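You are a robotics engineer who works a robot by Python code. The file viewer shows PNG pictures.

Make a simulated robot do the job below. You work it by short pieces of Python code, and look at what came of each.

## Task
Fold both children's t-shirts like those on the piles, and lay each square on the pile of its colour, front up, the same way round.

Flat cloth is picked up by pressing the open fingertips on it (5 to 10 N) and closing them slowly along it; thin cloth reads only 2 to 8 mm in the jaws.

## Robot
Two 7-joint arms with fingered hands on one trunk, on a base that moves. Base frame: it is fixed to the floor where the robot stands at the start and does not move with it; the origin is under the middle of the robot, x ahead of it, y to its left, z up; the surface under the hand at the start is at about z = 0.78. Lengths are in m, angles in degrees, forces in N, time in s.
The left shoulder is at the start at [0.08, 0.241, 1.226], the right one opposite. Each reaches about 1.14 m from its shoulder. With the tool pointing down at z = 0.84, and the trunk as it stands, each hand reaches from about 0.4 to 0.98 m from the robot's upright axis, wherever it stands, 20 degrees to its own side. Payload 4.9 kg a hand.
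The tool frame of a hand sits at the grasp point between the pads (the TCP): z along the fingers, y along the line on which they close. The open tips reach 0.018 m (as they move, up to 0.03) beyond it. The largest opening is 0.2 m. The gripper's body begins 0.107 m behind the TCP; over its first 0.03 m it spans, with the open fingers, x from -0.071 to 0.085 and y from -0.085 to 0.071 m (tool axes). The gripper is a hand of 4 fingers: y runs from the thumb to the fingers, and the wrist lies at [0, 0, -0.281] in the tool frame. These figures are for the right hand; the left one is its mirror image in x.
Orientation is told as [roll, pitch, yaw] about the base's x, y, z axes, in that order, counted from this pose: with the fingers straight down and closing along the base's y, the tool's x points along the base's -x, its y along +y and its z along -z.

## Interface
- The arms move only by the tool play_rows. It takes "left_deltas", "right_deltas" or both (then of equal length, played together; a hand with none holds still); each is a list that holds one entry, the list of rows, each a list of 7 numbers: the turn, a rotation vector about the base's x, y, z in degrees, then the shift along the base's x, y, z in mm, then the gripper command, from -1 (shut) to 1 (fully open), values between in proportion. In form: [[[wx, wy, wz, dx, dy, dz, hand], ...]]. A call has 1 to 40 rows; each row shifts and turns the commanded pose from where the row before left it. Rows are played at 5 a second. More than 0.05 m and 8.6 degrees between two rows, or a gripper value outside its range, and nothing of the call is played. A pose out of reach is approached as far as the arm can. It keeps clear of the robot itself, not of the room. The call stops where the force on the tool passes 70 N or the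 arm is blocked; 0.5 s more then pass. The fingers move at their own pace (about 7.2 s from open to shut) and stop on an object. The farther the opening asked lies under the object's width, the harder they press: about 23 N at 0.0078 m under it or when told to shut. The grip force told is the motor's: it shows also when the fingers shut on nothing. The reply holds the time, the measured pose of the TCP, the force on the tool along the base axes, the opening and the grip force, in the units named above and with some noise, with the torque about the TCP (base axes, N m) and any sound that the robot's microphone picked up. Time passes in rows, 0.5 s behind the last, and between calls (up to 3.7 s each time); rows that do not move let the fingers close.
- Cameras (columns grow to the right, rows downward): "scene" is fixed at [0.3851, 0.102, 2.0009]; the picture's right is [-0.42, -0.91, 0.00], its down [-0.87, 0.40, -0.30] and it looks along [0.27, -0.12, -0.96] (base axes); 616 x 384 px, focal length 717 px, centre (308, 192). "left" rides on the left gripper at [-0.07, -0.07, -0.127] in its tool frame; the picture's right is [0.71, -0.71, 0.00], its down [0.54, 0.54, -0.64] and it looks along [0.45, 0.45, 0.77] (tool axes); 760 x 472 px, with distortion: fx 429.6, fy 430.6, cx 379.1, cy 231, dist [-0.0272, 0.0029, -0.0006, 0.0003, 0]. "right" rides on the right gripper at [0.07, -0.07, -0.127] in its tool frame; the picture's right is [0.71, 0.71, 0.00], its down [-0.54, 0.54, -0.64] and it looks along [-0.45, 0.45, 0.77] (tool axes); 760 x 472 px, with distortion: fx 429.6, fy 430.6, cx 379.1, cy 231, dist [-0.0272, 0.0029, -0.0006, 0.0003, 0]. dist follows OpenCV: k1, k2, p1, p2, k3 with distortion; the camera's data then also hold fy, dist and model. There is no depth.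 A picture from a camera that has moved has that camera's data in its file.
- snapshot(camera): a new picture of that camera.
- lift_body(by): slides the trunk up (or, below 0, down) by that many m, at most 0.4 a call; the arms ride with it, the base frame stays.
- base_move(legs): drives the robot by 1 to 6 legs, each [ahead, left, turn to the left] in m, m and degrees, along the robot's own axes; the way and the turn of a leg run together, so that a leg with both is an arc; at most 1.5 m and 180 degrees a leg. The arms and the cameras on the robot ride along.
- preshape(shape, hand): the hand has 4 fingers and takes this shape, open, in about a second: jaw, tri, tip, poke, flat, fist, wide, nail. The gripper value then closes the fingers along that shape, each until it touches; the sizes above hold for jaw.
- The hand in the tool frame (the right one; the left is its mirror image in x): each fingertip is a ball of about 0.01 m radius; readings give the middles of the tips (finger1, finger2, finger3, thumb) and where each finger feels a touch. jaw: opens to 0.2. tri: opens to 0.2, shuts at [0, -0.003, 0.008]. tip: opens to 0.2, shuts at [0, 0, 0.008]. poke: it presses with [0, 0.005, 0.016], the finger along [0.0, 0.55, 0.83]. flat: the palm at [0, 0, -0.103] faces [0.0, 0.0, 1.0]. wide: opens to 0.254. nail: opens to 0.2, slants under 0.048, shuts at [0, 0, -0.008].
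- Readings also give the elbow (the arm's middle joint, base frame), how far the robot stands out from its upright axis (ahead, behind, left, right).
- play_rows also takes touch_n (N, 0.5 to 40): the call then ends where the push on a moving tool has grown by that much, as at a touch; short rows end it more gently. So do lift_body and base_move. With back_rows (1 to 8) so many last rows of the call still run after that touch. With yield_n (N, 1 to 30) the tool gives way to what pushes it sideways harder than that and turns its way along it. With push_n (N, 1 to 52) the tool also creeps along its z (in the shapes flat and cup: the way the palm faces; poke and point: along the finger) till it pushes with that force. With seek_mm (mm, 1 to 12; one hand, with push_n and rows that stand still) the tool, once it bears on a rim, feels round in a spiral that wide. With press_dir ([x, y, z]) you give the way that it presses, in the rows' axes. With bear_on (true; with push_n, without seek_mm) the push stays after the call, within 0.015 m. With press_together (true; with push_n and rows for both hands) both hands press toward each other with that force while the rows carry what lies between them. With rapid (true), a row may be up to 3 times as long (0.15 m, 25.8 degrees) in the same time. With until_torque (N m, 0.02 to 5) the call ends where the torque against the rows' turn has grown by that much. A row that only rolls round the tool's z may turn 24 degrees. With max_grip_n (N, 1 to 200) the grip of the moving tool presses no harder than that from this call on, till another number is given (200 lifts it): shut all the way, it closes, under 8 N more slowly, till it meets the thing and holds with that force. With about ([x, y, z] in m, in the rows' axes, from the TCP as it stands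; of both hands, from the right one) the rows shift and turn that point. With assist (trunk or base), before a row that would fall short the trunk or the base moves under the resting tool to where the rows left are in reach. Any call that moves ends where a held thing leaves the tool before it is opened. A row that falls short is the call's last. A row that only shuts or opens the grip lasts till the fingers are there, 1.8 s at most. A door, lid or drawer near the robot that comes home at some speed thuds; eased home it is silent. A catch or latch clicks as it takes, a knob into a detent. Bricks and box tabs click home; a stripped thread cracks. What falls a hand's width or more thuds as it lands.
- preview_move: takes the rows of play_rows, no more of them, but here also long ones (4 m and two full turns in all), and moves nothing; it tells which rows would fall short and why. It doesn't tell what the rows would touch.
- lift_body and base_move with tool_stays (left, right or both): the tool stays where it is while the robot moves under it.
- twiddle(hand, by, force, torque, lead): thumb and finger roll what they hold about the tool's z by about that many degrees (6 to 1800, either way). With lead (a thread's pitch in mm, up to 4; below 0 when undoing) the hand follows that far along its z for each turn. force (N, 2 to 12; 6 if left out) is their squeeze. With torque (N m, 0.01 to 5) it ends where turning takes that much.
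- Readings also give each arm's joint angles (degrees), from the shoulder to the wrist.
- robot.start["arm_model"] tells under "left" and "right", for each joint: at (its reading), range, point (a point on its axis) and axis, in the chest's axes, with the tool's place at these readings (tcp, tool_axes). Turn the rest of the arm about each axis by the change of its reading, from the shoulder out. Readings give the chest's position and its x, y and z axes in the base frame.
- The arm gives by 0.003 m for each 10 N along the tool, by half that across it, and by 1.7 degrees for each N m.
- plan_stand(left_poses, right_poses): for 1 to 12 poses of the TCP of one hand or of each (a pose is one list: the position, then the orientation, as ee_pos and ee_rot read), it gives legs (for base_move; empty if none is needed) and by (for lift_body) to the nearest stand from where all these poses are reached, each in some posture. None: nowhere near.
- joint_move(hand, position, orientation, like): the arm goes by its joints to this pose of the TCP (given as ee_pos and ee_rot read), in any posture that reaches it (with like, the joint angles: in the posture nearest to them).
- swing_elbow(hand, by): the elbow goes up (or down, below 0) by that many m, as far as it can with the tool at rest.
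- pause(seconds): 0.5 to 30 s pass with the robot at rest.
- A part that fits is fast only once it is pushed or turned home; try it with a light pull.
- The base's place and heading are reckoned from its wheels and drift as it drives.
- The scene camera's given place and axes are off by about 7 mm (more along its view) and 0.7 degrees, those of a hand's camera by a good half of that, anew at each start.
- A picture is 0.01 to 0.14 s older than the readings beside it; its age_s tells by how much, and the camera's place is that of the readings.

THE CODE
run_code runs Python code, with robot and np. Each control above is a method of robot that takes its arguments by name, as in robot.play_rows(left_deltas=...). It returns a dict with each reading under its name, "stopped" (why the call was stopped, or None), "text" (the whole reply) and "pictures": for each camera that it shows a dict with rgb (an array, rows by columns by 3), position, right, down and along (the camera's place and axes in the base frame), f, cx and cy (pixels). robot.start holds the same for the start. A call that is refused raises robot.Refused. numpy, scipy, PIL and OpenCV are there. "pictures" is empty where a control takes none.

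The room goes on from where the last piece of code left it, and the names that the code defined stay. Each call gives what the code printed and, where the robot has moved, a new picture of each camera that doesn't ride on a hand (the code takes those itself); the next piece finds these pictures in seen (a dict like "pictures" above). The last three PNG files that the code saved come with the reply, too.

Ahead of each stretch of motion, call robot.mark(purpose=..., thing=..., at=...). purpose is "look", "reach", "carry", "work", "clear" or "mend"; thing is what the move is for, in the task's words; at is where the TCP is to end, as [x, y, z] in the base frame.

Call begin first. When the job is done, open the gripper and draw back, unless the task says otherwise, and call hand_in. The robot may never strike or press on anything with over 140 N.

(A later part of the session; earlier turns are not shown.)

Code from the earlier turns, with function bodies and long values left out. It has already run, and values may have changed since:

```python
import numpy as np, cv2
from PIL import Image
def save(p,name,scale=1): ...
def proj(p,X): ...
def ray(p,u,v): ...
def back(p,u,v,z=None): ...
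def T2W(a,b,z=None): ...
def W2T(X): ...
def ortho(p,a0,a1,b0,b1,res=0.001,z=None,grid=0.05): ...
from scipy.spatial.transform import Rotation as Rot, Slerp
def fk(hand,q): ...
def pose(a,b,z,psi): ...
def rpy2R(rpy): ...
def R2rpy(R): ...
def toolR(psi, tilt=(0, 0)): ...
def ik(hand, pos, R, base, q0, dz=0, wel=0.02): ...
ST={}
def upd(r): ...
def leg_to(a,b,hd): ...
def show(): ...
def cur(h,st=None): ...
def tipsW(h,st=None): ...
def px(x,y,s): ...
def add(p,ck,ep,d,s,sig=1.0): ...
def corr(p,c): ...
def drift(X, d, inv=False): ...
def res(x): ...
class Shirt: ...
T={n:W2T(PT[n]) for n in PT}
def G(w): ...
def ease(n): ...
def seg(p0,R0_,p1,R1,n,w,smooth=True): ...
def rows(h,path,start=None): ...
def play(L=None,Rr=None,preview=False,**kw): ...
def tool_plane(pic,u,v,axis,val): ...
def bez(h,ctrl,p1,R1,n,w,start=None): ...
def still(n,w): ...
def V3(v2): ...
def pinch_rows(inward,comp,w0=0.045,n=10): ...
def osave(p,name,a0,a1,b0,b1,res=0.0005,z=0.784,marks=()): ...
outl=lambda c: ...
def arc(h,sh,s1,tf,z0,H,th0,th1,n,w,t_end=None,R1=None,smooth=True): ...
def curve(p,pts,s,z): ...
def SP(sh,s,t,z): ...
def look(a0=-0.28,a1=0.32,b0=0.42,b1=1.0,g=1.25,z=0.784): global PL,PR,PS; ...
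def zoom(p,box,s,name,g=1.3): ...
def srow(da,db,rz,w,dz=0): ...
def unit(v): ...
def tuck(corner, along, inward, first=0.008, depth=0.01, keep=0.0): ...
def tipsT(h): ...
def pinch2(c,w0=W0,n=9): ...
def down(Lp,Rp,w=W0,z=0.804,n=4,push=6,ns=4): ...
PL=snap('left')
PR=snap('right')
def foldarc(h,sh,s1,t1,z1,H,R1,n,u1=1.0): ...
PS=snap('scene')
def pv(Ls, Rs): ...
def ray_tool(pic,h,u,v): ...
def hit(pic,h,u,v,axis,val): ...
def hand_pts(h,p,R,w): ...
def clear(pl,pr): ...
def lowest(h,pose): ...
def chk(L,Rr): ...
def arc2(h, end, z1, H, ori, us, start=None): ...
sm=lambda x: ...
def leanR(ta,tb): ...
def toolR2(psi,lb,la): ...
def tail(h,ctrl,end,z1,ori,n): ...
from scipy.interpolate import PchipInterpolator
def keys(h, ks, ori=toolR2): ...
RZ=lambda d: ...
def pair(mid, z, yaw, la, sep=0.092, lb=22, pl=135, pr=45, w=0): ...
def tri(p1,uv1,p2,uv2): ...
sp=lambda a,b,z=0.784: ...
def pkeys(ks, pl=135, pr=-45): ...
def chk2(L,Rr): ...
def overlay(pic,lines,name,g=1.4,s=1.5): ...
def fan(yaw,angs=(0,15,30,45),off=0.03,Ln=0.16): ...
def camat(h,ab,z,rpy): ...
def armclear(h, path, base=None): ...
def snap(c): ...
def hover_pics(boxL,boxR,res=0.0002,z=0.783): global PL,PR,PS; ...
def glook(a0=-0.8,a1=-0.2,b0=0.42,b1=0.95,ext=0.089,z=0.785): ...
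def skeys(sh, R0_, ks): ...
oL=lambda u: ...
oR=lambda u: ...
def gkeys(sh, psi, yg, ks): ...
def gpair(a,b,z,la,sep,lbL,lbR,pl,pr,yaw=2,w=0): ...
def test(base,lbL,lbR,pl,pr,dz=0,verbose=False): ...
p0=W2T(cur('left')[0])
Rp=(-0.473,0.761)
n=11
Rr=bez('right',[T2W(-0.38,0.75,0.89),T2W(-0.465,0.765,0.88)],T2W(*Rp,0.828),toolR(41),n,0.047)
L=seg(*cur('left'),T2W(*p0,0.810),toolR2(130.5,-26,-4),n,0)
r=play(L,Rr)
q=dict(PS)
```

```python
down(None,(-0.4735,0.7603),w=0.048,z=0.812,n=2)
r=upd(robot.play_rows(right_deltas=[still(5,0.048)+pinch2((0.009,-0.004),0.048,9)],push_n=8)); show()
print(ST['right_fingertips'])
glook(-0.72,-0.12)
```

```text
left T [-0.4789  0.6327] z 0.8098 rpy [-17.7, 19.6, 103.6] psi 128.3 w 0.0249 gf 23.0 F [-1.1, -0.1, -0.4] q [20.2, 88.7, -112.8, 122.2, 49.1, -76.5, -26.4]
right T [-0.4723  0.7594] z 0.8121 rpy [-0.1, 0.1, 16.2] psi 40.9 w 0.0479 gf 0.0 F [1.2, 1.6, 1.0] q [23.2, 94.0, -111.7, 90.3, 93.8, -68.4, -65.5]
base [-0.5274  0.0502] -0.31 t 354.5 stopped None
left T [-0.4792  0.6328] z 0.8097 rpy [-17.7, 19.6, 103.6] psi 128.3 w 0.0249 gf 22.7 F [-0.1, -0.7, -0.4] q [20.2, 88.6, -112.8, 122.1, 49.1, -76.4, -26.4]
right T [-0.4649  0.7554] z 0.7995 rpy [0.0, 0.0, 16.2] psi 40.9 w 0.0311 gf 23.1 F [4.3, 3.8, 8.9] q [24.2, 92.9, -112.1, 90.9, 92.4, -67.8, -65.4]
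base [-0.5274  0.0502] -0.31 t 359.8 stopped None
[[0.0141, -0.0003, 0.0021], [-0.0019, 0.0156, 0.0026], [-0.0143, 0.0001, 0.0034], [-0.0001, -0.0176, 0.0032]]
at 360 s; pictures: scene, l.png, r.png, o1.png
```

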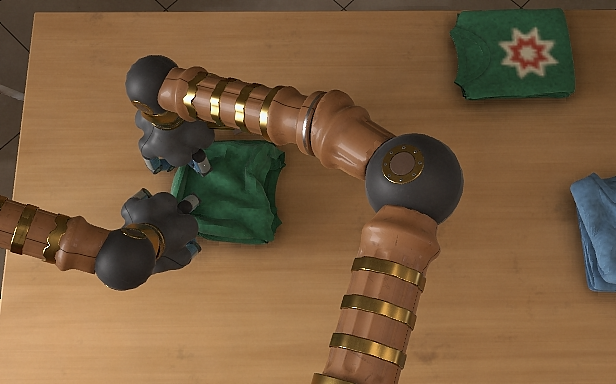

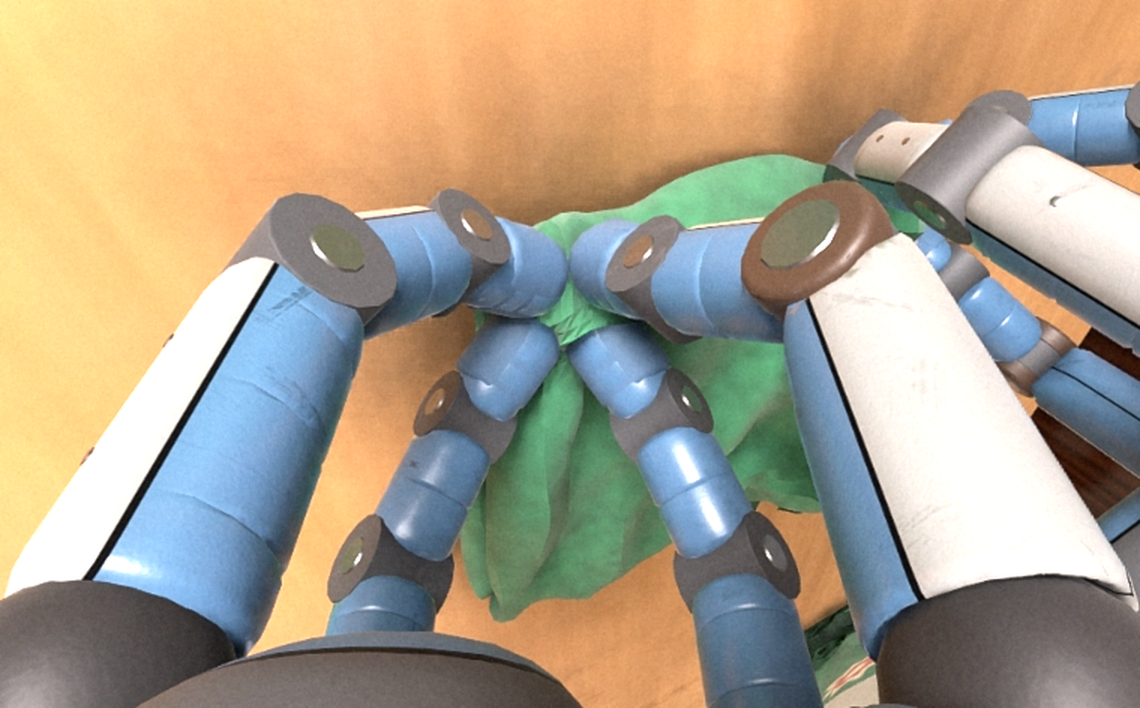

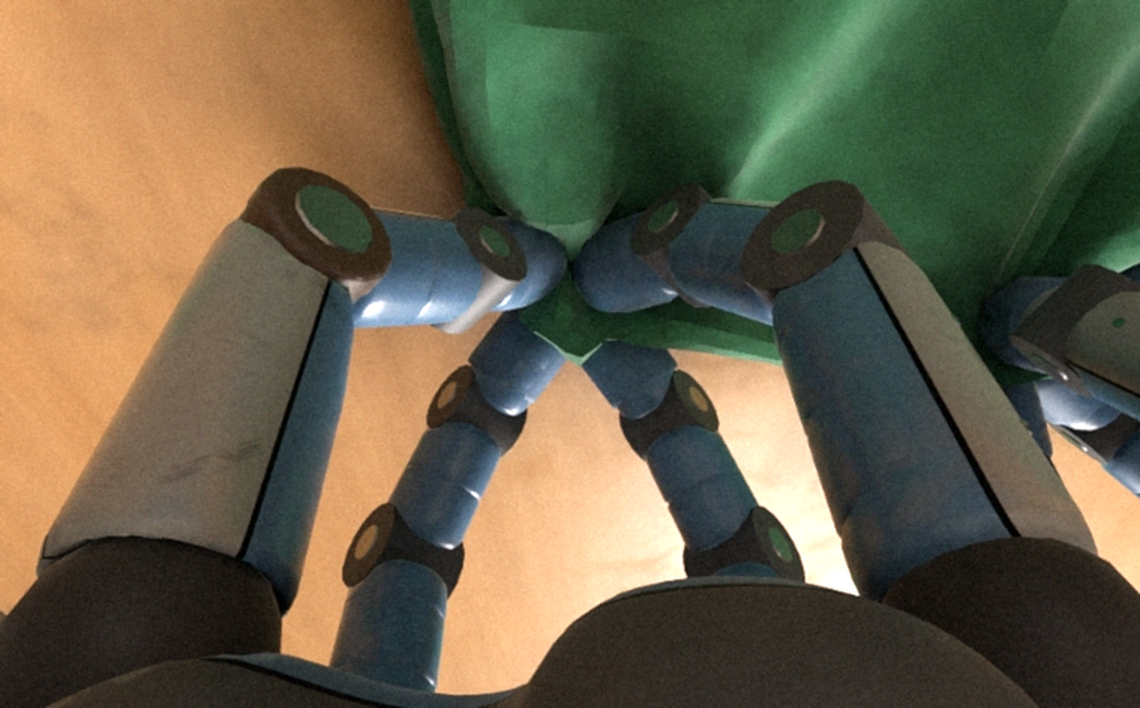

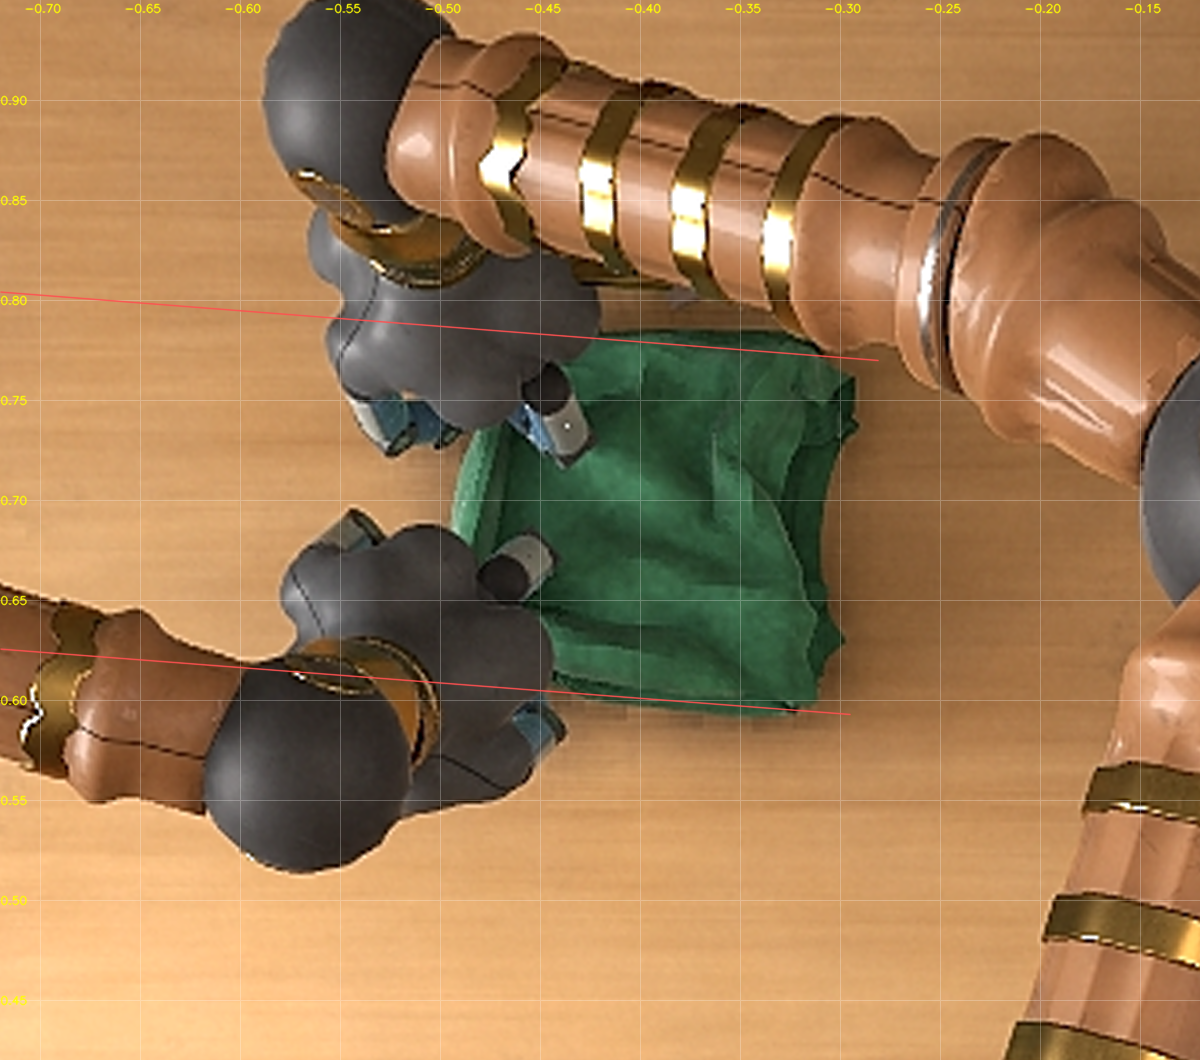

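```python
def gpkeys(ks,pl=137,pr=47.5,blend=6):
    # ks: (row, a, b, z, la, sep, lbL, lbR, yaw, w); blends out any difference from the present poses
    ks=np.array(ks,float); f=PchipInterpolator(ks[:,0],ks[:,1:],axis=0); out=[[],[]]
    mk=lambda v: gpair(v[0],v[1],v[2],v[3],v[4],v[5],v[6],pl,pr,v[7],v[8])
    m0=mk(f(0)); dif=[]
    for i,h in enumerate(('left','right')):
        p,R=cur(h); dif.append((p-m0[i][0],Rot.from_matrix(R@m0[i][1].T).as_rotvec()))
    for k in range(1,int(ks[-1,0])+1):
        m=mk(f(k)); g=1-sm(k/blend)
        for i in (0,1): out[i].append((m[i][0]+g*dif[i][0],Rot.from_rotvec(g*dif[i][1]).as_matrix()@m[i][1],m[i][2]))
    return out
L,Rr=gpkeys([(0,-0.472,0.694,0.805,0,0.1234,-26,0,-6.65,0),(3,-0.470,0.694,0.825,4,0.122,-26,0,-6.65,0),(8,-0.462,0.694,0.895,18,0.121,-27,-1,-6.65,0),(13,-0.465,0.71,0.985,34,0.121,-28,-3,-8,0),(18,-0.51,0.82,1.03,50,0.121,-31,-6,-11,0),(24,-0.575,0.955,1.035,64,0.121,-33,-8,-14.3,0)])
chk2(L,Rr); print(armclear('left',L[::4]),armclear('right',Rr[::4]))
r=play(L,Rr,preview=True)
assert 'every row is in reach' in r['text']
robot.mark(purpose='carry',thing='green t-shirt to the green pile',at=[float(x) for x in T2W(0.196,0.945,0.853)])
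r=play(L,Rr); print(W2T(ST['left_elbow']),W2T(ST['right_elbow']))
glook(-0.82,-0.22,0.55,1.1)
```

```text
clear [0.031, 0.03, 0.03, 0.029, 0.029, 0.028, 0.028, 0.028, 0.028, 0.028, 0.028, 0.027, 0.027, 0.027, 0.027, 0.027, 0.027, 0.027, 0.027, 0.027, 0.027, 0.027, 0.027, 0.027]
low L 0.791 R 0.787
left max step 3.5 30.9
right max step 3.5 30.2
([0.287, 0.318, 0.366, 0.411, 0.411, 0.381], array([  -3.,  115., -128.,   96.,   67.,  -97.,  -68.]), array([-0.727,  0.55 ,  1.388])) ([0.306, 0.346, 0.395, 0.438, 0.411, 0.368], array([ 35.,  79., -80.,  76., 112., -48., -94.]), array([-0.077,  0.516,  1.148]))
every row is in reach
left fingertips at the last pose, as now bent (base frame): [[1.063, 0.173, 1.041], [1.058, 0.168, 1.023], [1.065, 0.15, 1.029], [1.072, 0.156, 1.047]]
right fingertips at the last pose, as now bent (base frame): [[1.146, 0.088, 1.021], [1.152, 0.097, 1.041], [1.165, 0.082, 1.041], [1.162, 0.073, 1.021]]
left T [-0.5884  0.8962] z 1.036 rpy [-66.0, -26.0, 93.9] psi 118.6 w 0.0246 gf 23.1 F [0.7, -1.0, -2.9] q [3.9, 108.5, -123.9, 91.4, 52.8, -98.3, -78.1]
right T [-0.5568  1.0136] z 1.0316 rpy [52.0, -44.6, -18.8] psi 5.9 w 0.028 gf 23.5 F [5.4, 0.9, 0.1] q [24.9, 75.7, -74.7, 60.8, 114.7, -46.0, -102.9]
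base [-0.5274  0.0502] -0.31 t 365.2 stopped None
[-0.7592  0.5645] [-0.1357  0.5418]
at 366 s; pictures: scene, l.png, r.png, o1.png
```

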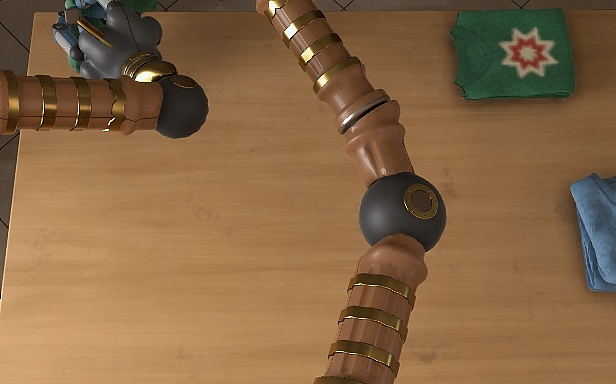

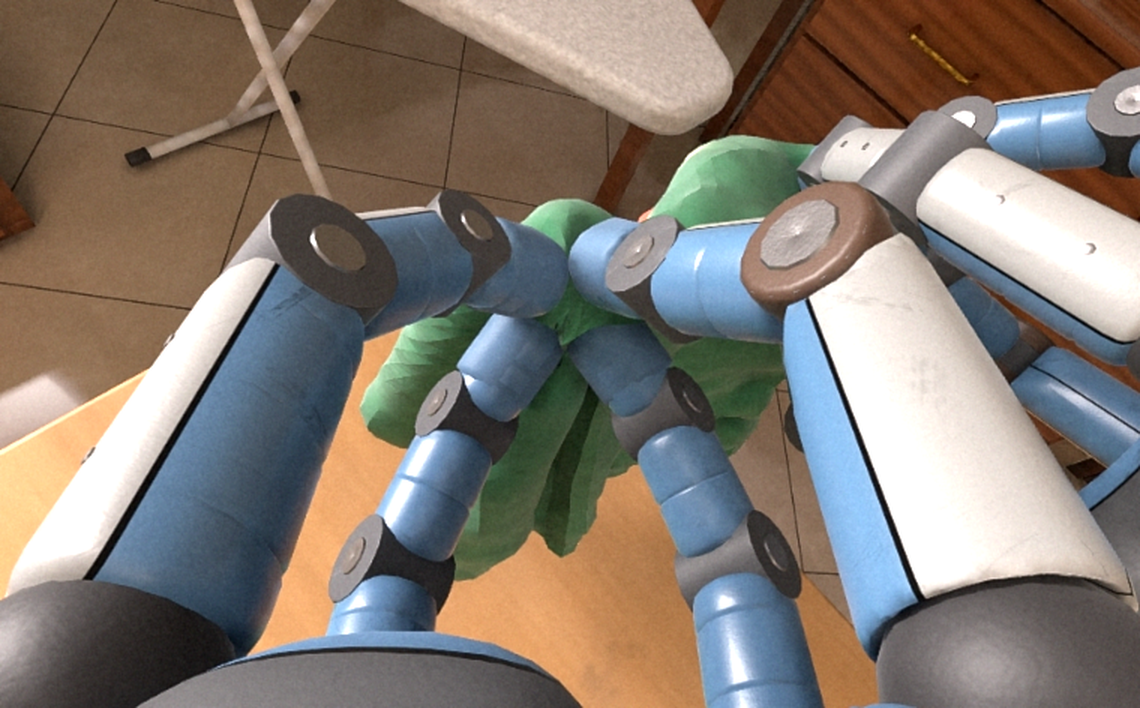

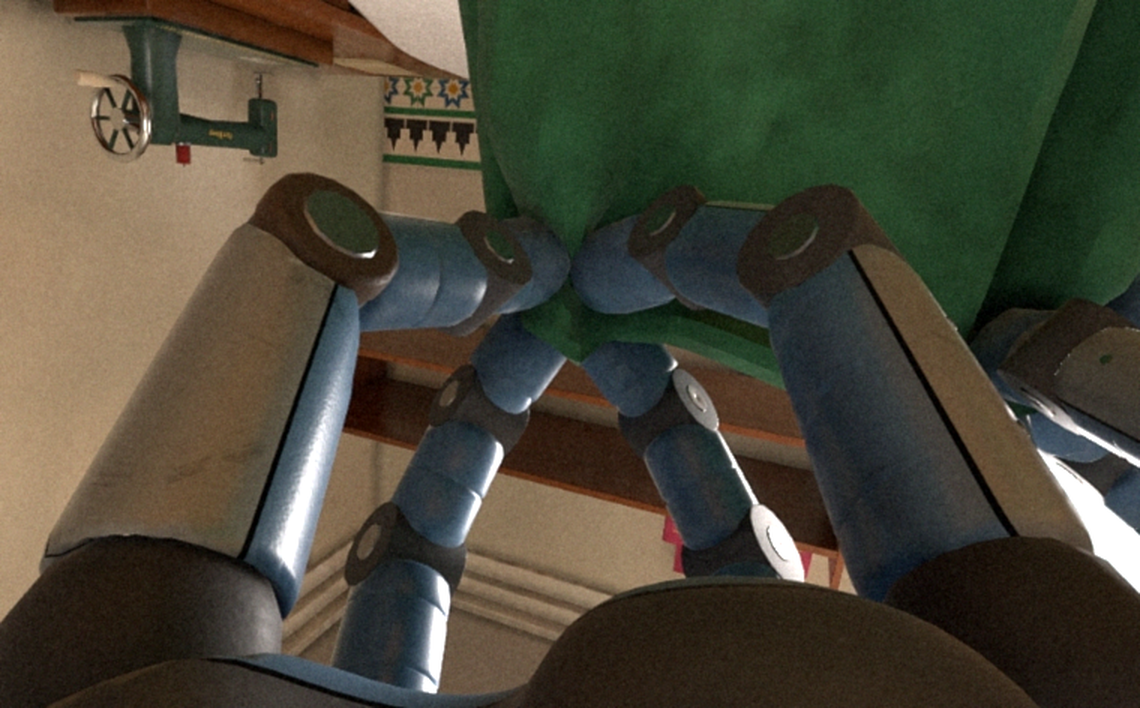

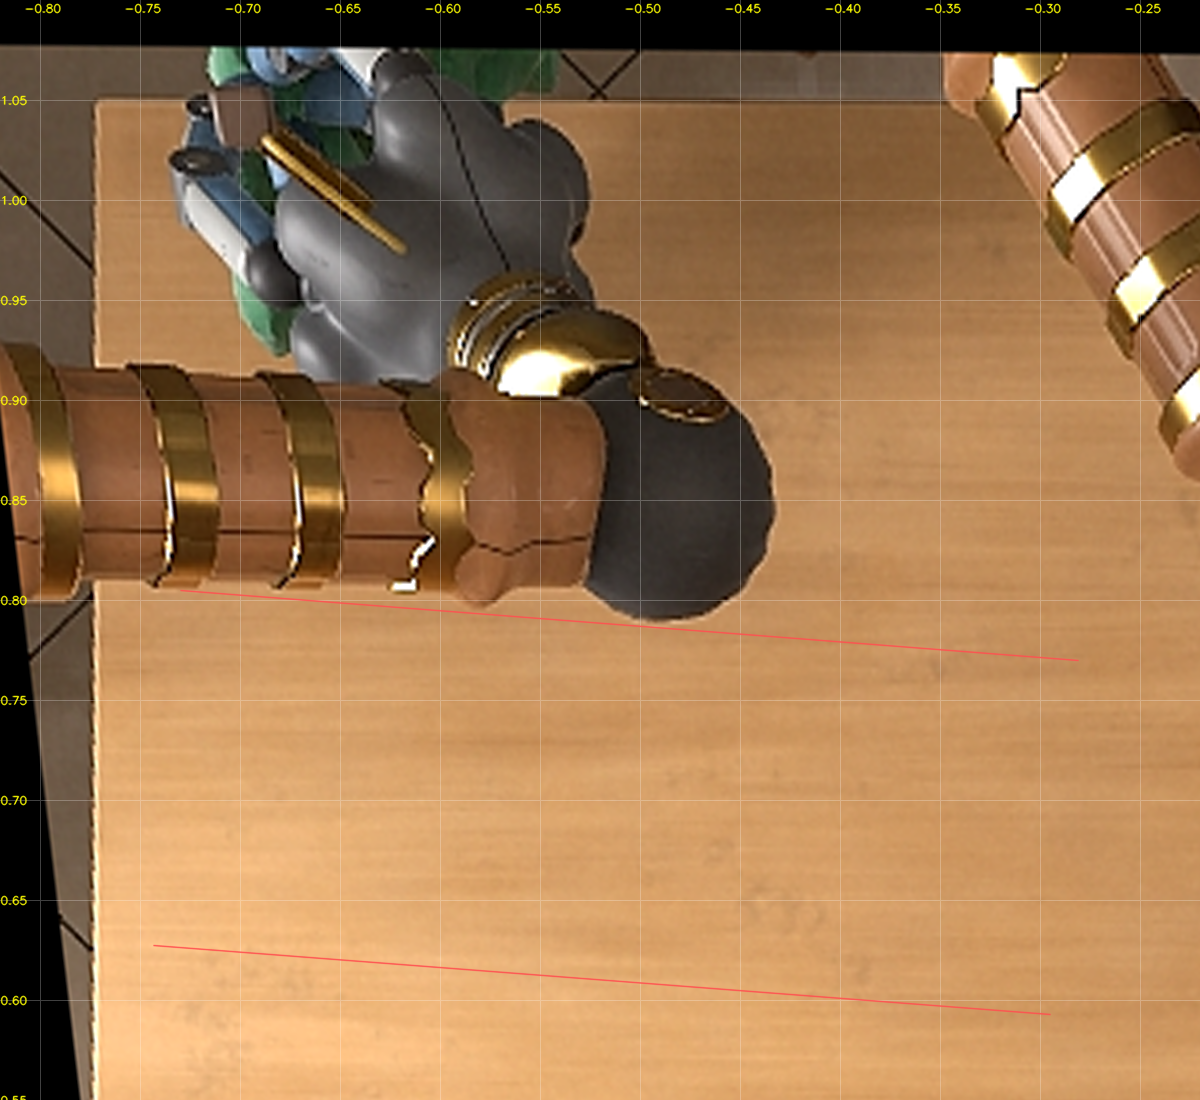

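```python
leg=leg_to(0.24,0.06,16.0); print(leg)
r=upd(robot.base_move(legs=[leg])); show(); print(W2T(ST['left_elbow']),W2T(ST['right_elbow']),ST['stands out'])
look(-0.25,0.35,0.6,1.1,g=1.5,z=0.81)
```

```text
[-0.09535577190942832, -0.7641129941702455, 16.310895073971416]
left T [-0.0356  0.8559] z 1.0349 rpy [-66.0, -25.9, 109.5] psi 134.2 w 0.0244 gf 23.3 F [0.0, -1.3, -3.3] q [6.5, 109.3, -123.5, 93.8, 52.5, -97.1, -77.1]
right T [-0.0372  0.9772] z 1.0308 rpy [52.1, -44.5, -3.5] psi 21.2 w 0.028 gf 22.5 F [3.8, 1.4, -2.2] q [23.4, 76.8, -75.9, 60.9, 113.4, -44.6, -100.2]
base [0.2538 0.0589] 15.19 t 372.1 stopped None
[-0.1283  0.4825] [0.4858 0.6383] [1.01, 0.3, 0.31, 0.49]
at 373 s; pictures: scene, l.png, r.png, o1.png
```

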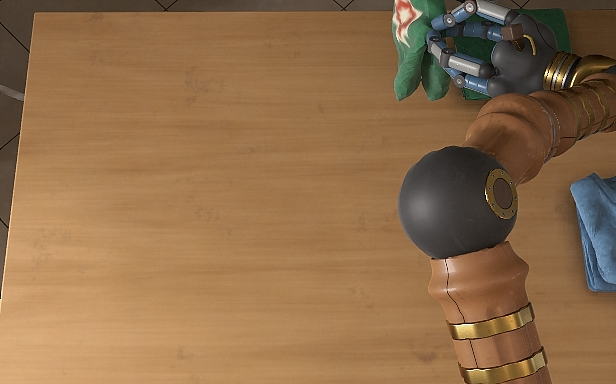

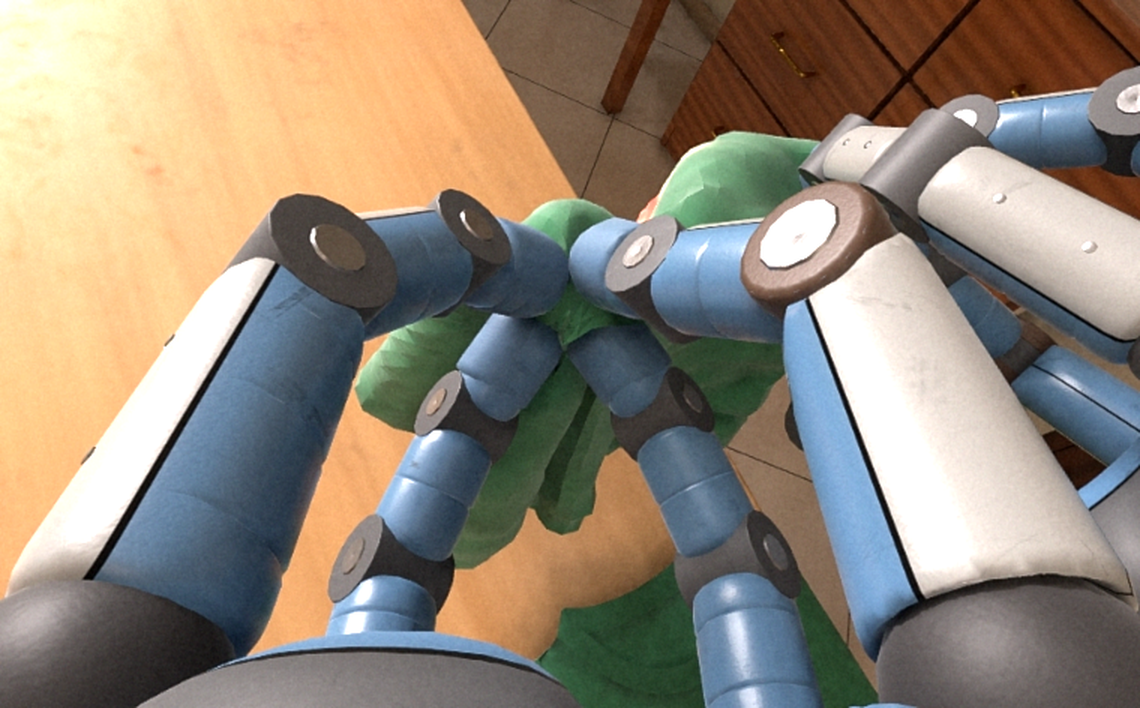

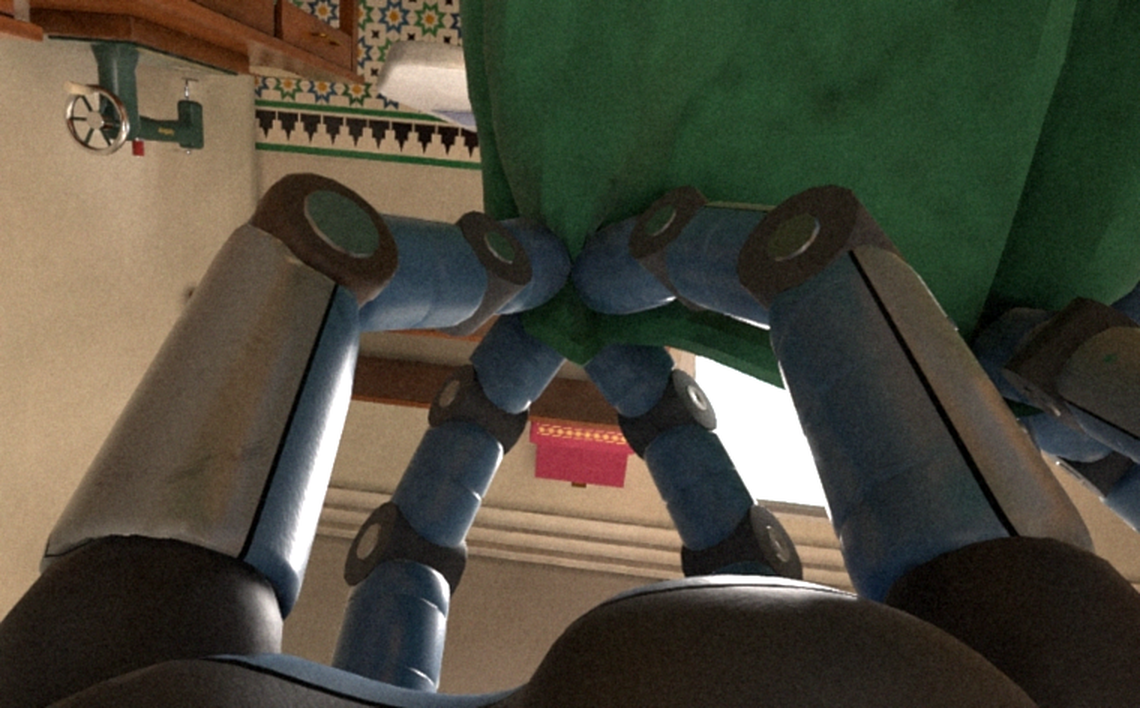

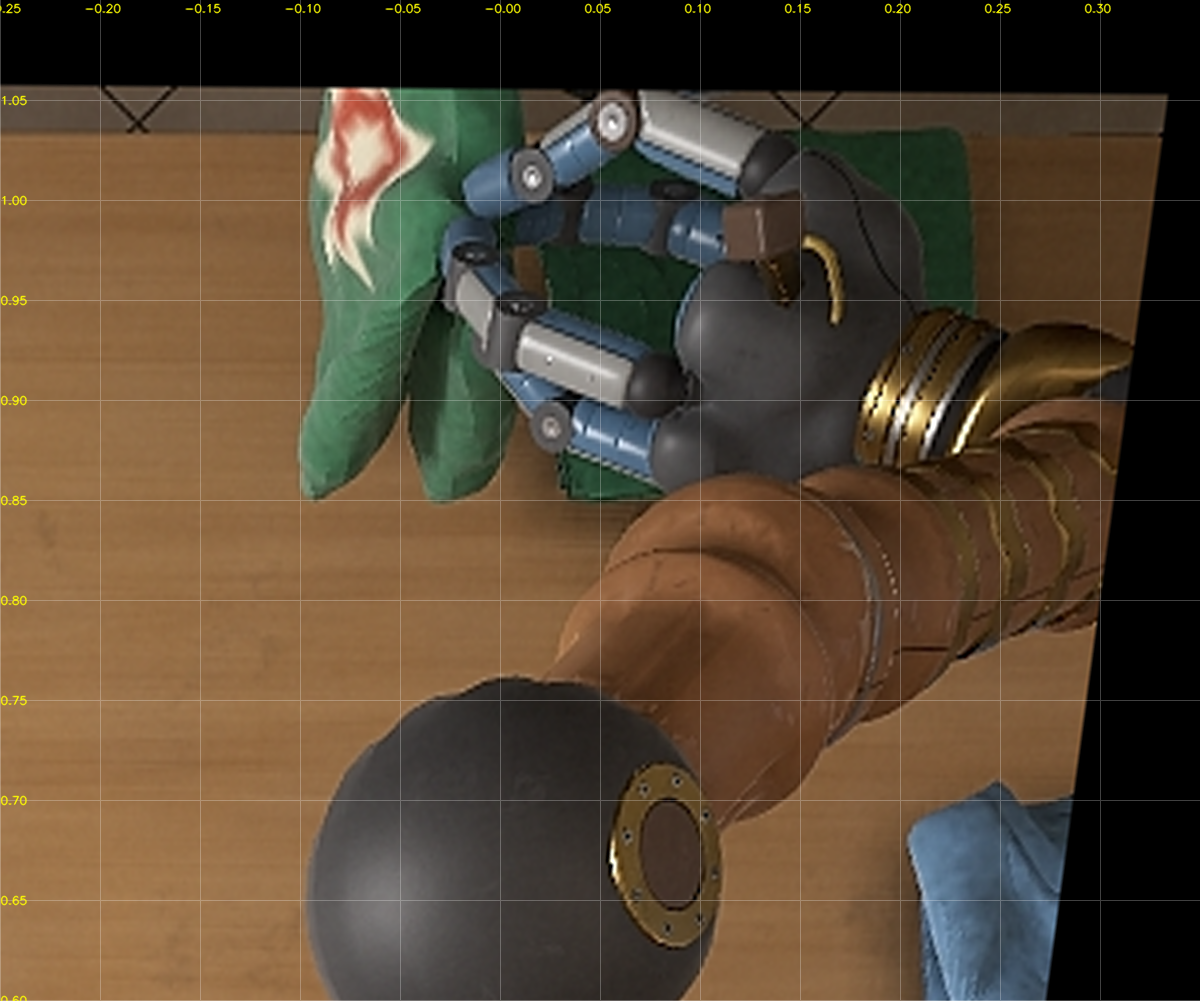

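```python
print({k:np.round(T[k],4).tolist() for k in ('pFC','pFcorner','pFfold','pNfold','star')})
for uv in [(563,608),(671,568)]:
    print('pile pt (told)',W2T(back(PL,uv[0]/1.5,uv[1]/1.5,0.810)).round(4))
for uv in [(470,12),(575,190),(735,470)]:
    print('table far edge (told)',W2T(back(PL,uv[0]/1.5,uv[1]/1.5,0.780)).round(4))
im=np.ascontiguousarray(np.array(Image.fromarray(np.clip(PS['rgb']*1.5,0,255).astype(np.uint8)).crop((380,0,600,130)).resize((1320,780),Image.LANCZOS)))
p,R=cur('left'); pts=list(tipsW('left'))+[p+R@np.array([-0.07,-0.07,-0.127])]
for X in pts:
    u=proj(PS,X); cv2.circle(im,(int((u[0]-380+0.5)*6),int((u[1]+0.5)*6)),5,(255,0,0),1,cv2.LINE_AA)
Image.fromarray(im).save('o1.png')
print('chest corner',tri(PL,np.array((356,392))/1.5,PS,proj(PS,T2W(-0.094,0.851,0.81))))
print('hem corner',tri(PL,np.array((462,568))/1.5,PS,proj(PS,T2W(-0.03,0.851,0.81))))
```

```text
{'pFC': [0.0215, 0.9877], 'pFcorner': [0.0424, 1.03], 'pFfold': [0.236, 1.0358], 'pNfold': [0.2395, 0.8638], 'star': [0.1623, 0.9445]}
pile pt (told) [0.0332 0.8892]
pile pt (told) [0.0438 0.9577]
table far edge (told) [-0.4576  1.0621]
table far edge (told) [-0.242   1.0588]
table far edge (told) [0.012  1.0518]
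chest corner (array([-0.1022,  0.8258,  0.8674]), 0.0015)
hem corner (array([-0.0183,  0.8603,  0.7763]), 0.0156)
at 373 s; pictures: o1.png
```

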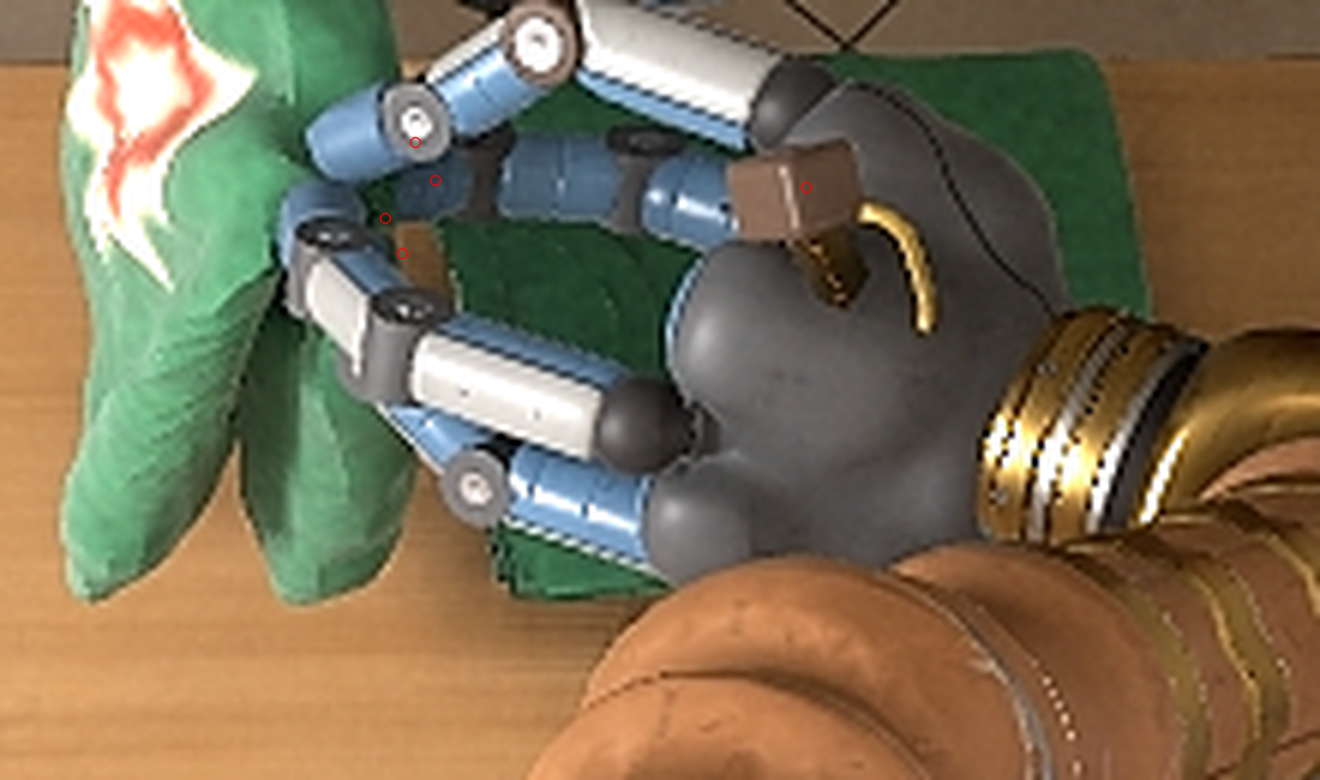

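```python
OFF=np.array([0.012,0.002])
m=(W2T(cur('left')[0])+W2T(cur('right')[0]))/2
K=[(0,*m,1.033,64,0.121,-33,-8,0.8,0),(4,-0.028,0.936,1.020,66,0.121,-33,-8,1,0),(7,-0.006,0.942,0.992,66,0.121,-33,-8,1,0),(10,0.025,0.943,0.965,66,0.121,-33,-8,1,0),(13,0.065,0.944,0.939,65,0.121,-33,-8,1,0),(17,0.120,0.945,0.904,62,0.121,-33,-8,1,0),(21,0.165,0.946,0.876,58,0.121,-33,-8,1,0)]
L,Rr=gpkeys(K)
chk2(L,Rr); print(armclear('left',L[::4]),armclear('right',Rr[::4]))
ex=[gpair(0.204,0.947,0.853,52,0.121,-33,-8,137,47.5,1),gpair(0.21,0.947,0.853,25,0.138,-28,-8,137,47.5,1),gpair(0.27,0.948,0.843,4,0.225,-8,-8,137,47.5,1),gpair(0.28,0.94,0.905,0,0.225,-8,-12,137,47.5,1)]
r=play(L+[e[0] for e in ex],Rr+[e[1] for e in ex],preview=True)
```

```text
clear [0.028, 0.027, 0.027, 0.027, 0.027, 0.027, 0.027, 0.027, 0.027, 0.027, 0.027, 0.027, 0.027, 0.027, 0.027, 0.027, 0.027, 0.027, 0.027, 0.027, 0.027]
low L 0.831 R 0.841
left max step 1.1 16.8
right max step 1.1 16.8
([0.354, 0.329, 0.29, 0.259, 0.235, 0.221], array([ -22.,   88., -124.,   57.,   52.,  -95.,  -79.]), array([0.072, 0.513, 1.187])) ([0.348, 0.333, 0.307, 0.277, 0.255, 0.243], array([  38.,   66.,  -75.,   55.,  115.,  -57., -122.]), array([0.575, 0.597, 1.058]))
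every row is in reach
left fingertips at the last pose, as now bent (base frame): [[0.629, -0.59, 0.902], [0.62, -0.608, 0.901], [0.639, -0.614, 0.904], [0.648, -0.596, 0.903]]
right fingertips at the last pose, as now bent (base frame): [[0.827, -0.698, 0.902], [0.835, -0.677, 0.9], [0.852, -0.687, 0.905], [0.845, -0.706, 0.905]]
at 376 s; pictures: scene
```

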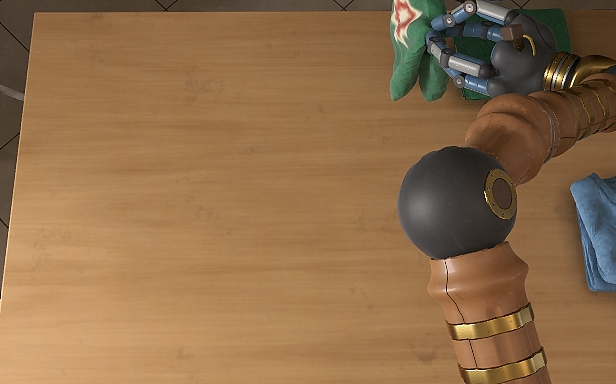

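```python
r=play(L,Rr); print(W2T(ST['left_elbow']),W2T(ST['right_elbow']))
gp=np.array([(0.022,0.8863),(0.0215,0.9877),(0.0424,1.03),(0.236,1.0358),(0.2395,0.8638),(0.040,0.853),(0.022,0.8863)])+OFF
look(-0.15,0.35,0.72,1.1,g=1.5,z=0.82)
q=dict(PS); q['rgb']=np.clip(PS['rgb']*1.5,0,255); osave(q,'o1.png',-0.08,0.32,0.80,1.08,0.0003,z=0.82,marks=[gp])
```

```text
left T [0.1676 0.884 ] z 0.8759 rpy [-61.5, -21.7, 107.9] psi 132.6 w 0.0244 gf 23.1 F [1.2, 1.0, -1.3] q [-17.1, 89.7, -123.0, 64.2, 51.2, -96.3, -75.4]
right T [0.1654 1.0057] z 0.8762 rpy [45.1, -42.6, 0.9] psi 25.6 w 0.028 gf 23.5 F [2.8, 2.5, 0.0] q [37.8, 66.6, -76.3, 59.5, 112.5, -53.9, -117.3]
base [0.2539 0.0588] 15.19 t 380.2 stopped None
[0.0483 0.5175] [0.5856 0.5983]
at 381 s; pictures: scene, l.png, r.png, o1.png
```

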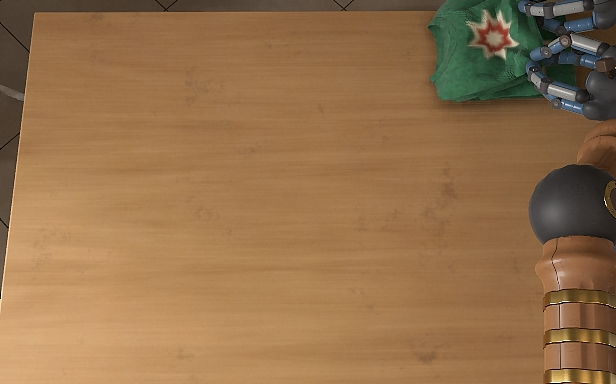

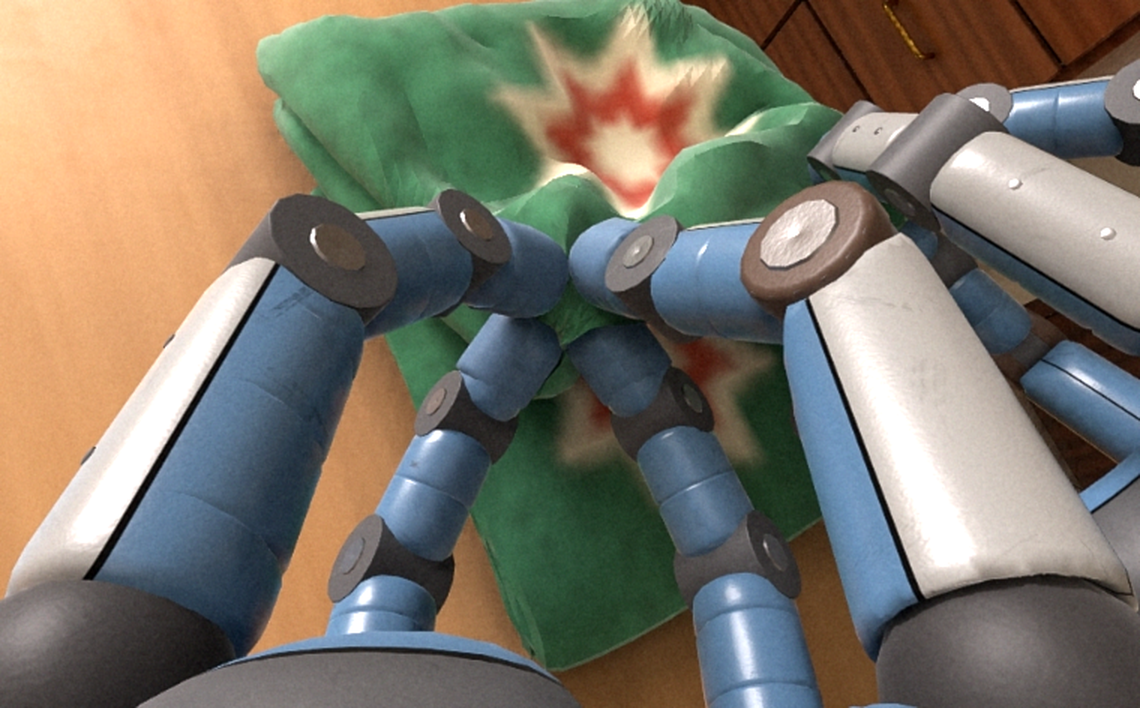

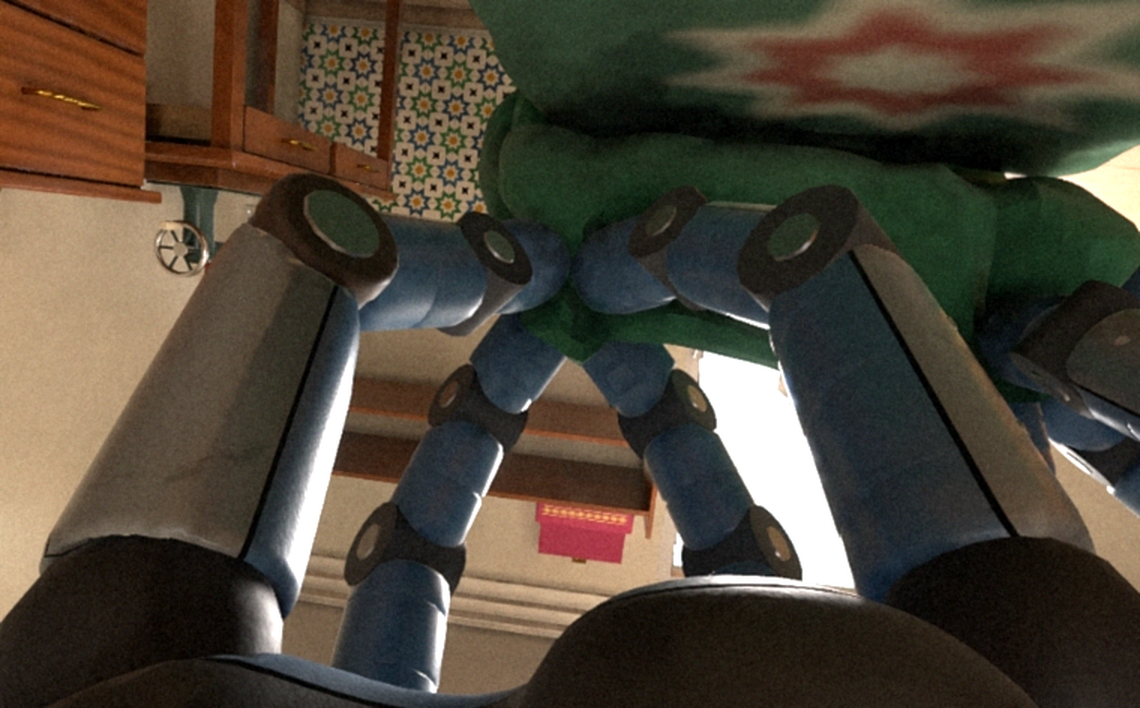

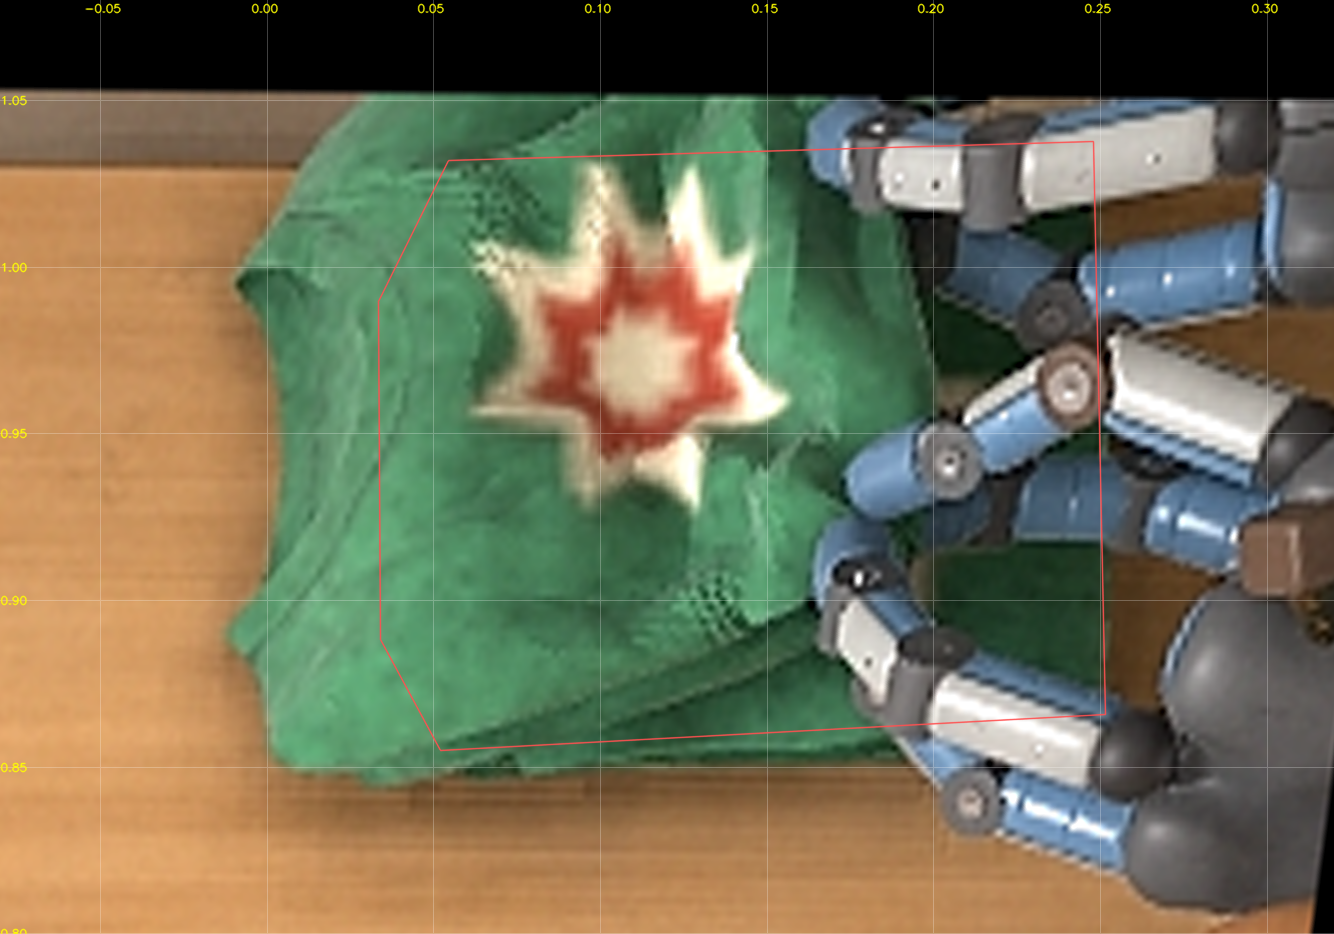

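```python
import inspect
print(gp)
ps=snap('scene')
osave(ps,'o1.png',-0.1,0.35,0.78,1.1,0.0005,0.82,[gp])
```

```text
[[0.034  0.8883]
 [0.0335 0.9897]
 [0.0544 1.032 ]
 [0.248  1.0378]
 [0.2515 0.8658]
 [0.052  0.855 ]
 [0.034  0.8883]]
at 381 s; pictures: o1.png
```

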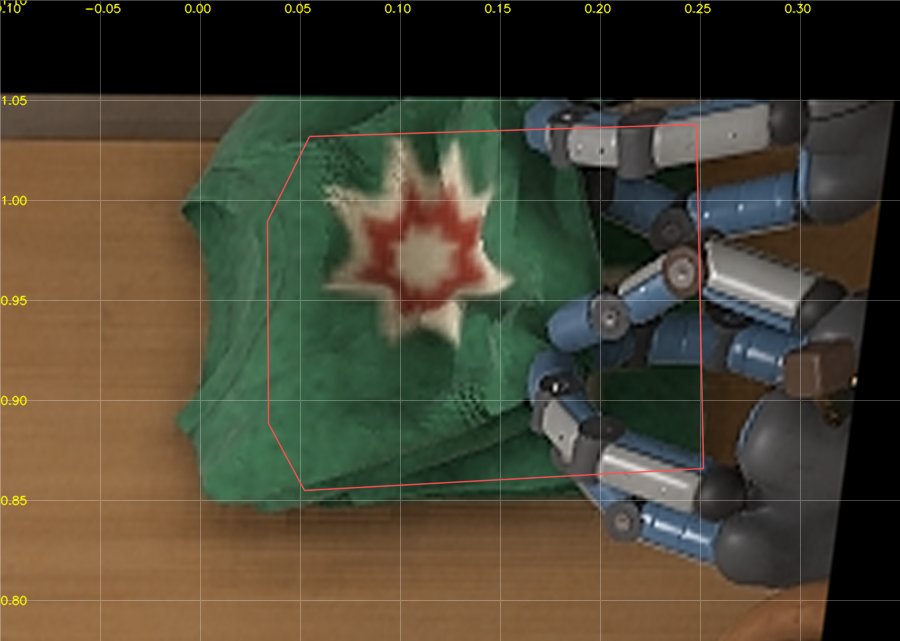

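```python
look(-0.1,0.35,0.78,1.1,g=1.4,z=0.82)
Image.fromarray(PS['rgb']).resize((1232,768),Image.LANCZOS).save('s.png')
Image.fromarray(np.clip(PL['rgb']*1.4,0,255).astype(np.uint8)).resize((1140,708),Image.LANCZOS).save('l.png')
Image.fromarray(np.clip(PR['rgb']*1.4,0,255).astype(np.uint8)).resize((1140,708),Image.LANCZOS).save('r.png')
show()
```

```text
left T [0.1676 0.884 ] z 0.8759 rpy [-61.5, -21.7, 107.9] psi 132.6 w 0.0244 gf 23.1 F [1.2, 1.0, -1.3] q [-17.1, 89.7, -123.0, 64.2, 51.2, -96.3, -75.4]
right T [0.1654 1.0057] z 0.8762 rpy [45.1, -42.6, 0.9] psi 25.6 w 0.028 gf 23.5 F [2.8, 2.5, 0.0] q [37.8, 66.6, -76.3, 59.5, 112.5, -53.9, -117.3]
base [0.2539 0.0588] 15.19 t 380.2 stopped None
at 381 s; pictures: s.png, l.png, r.png
```

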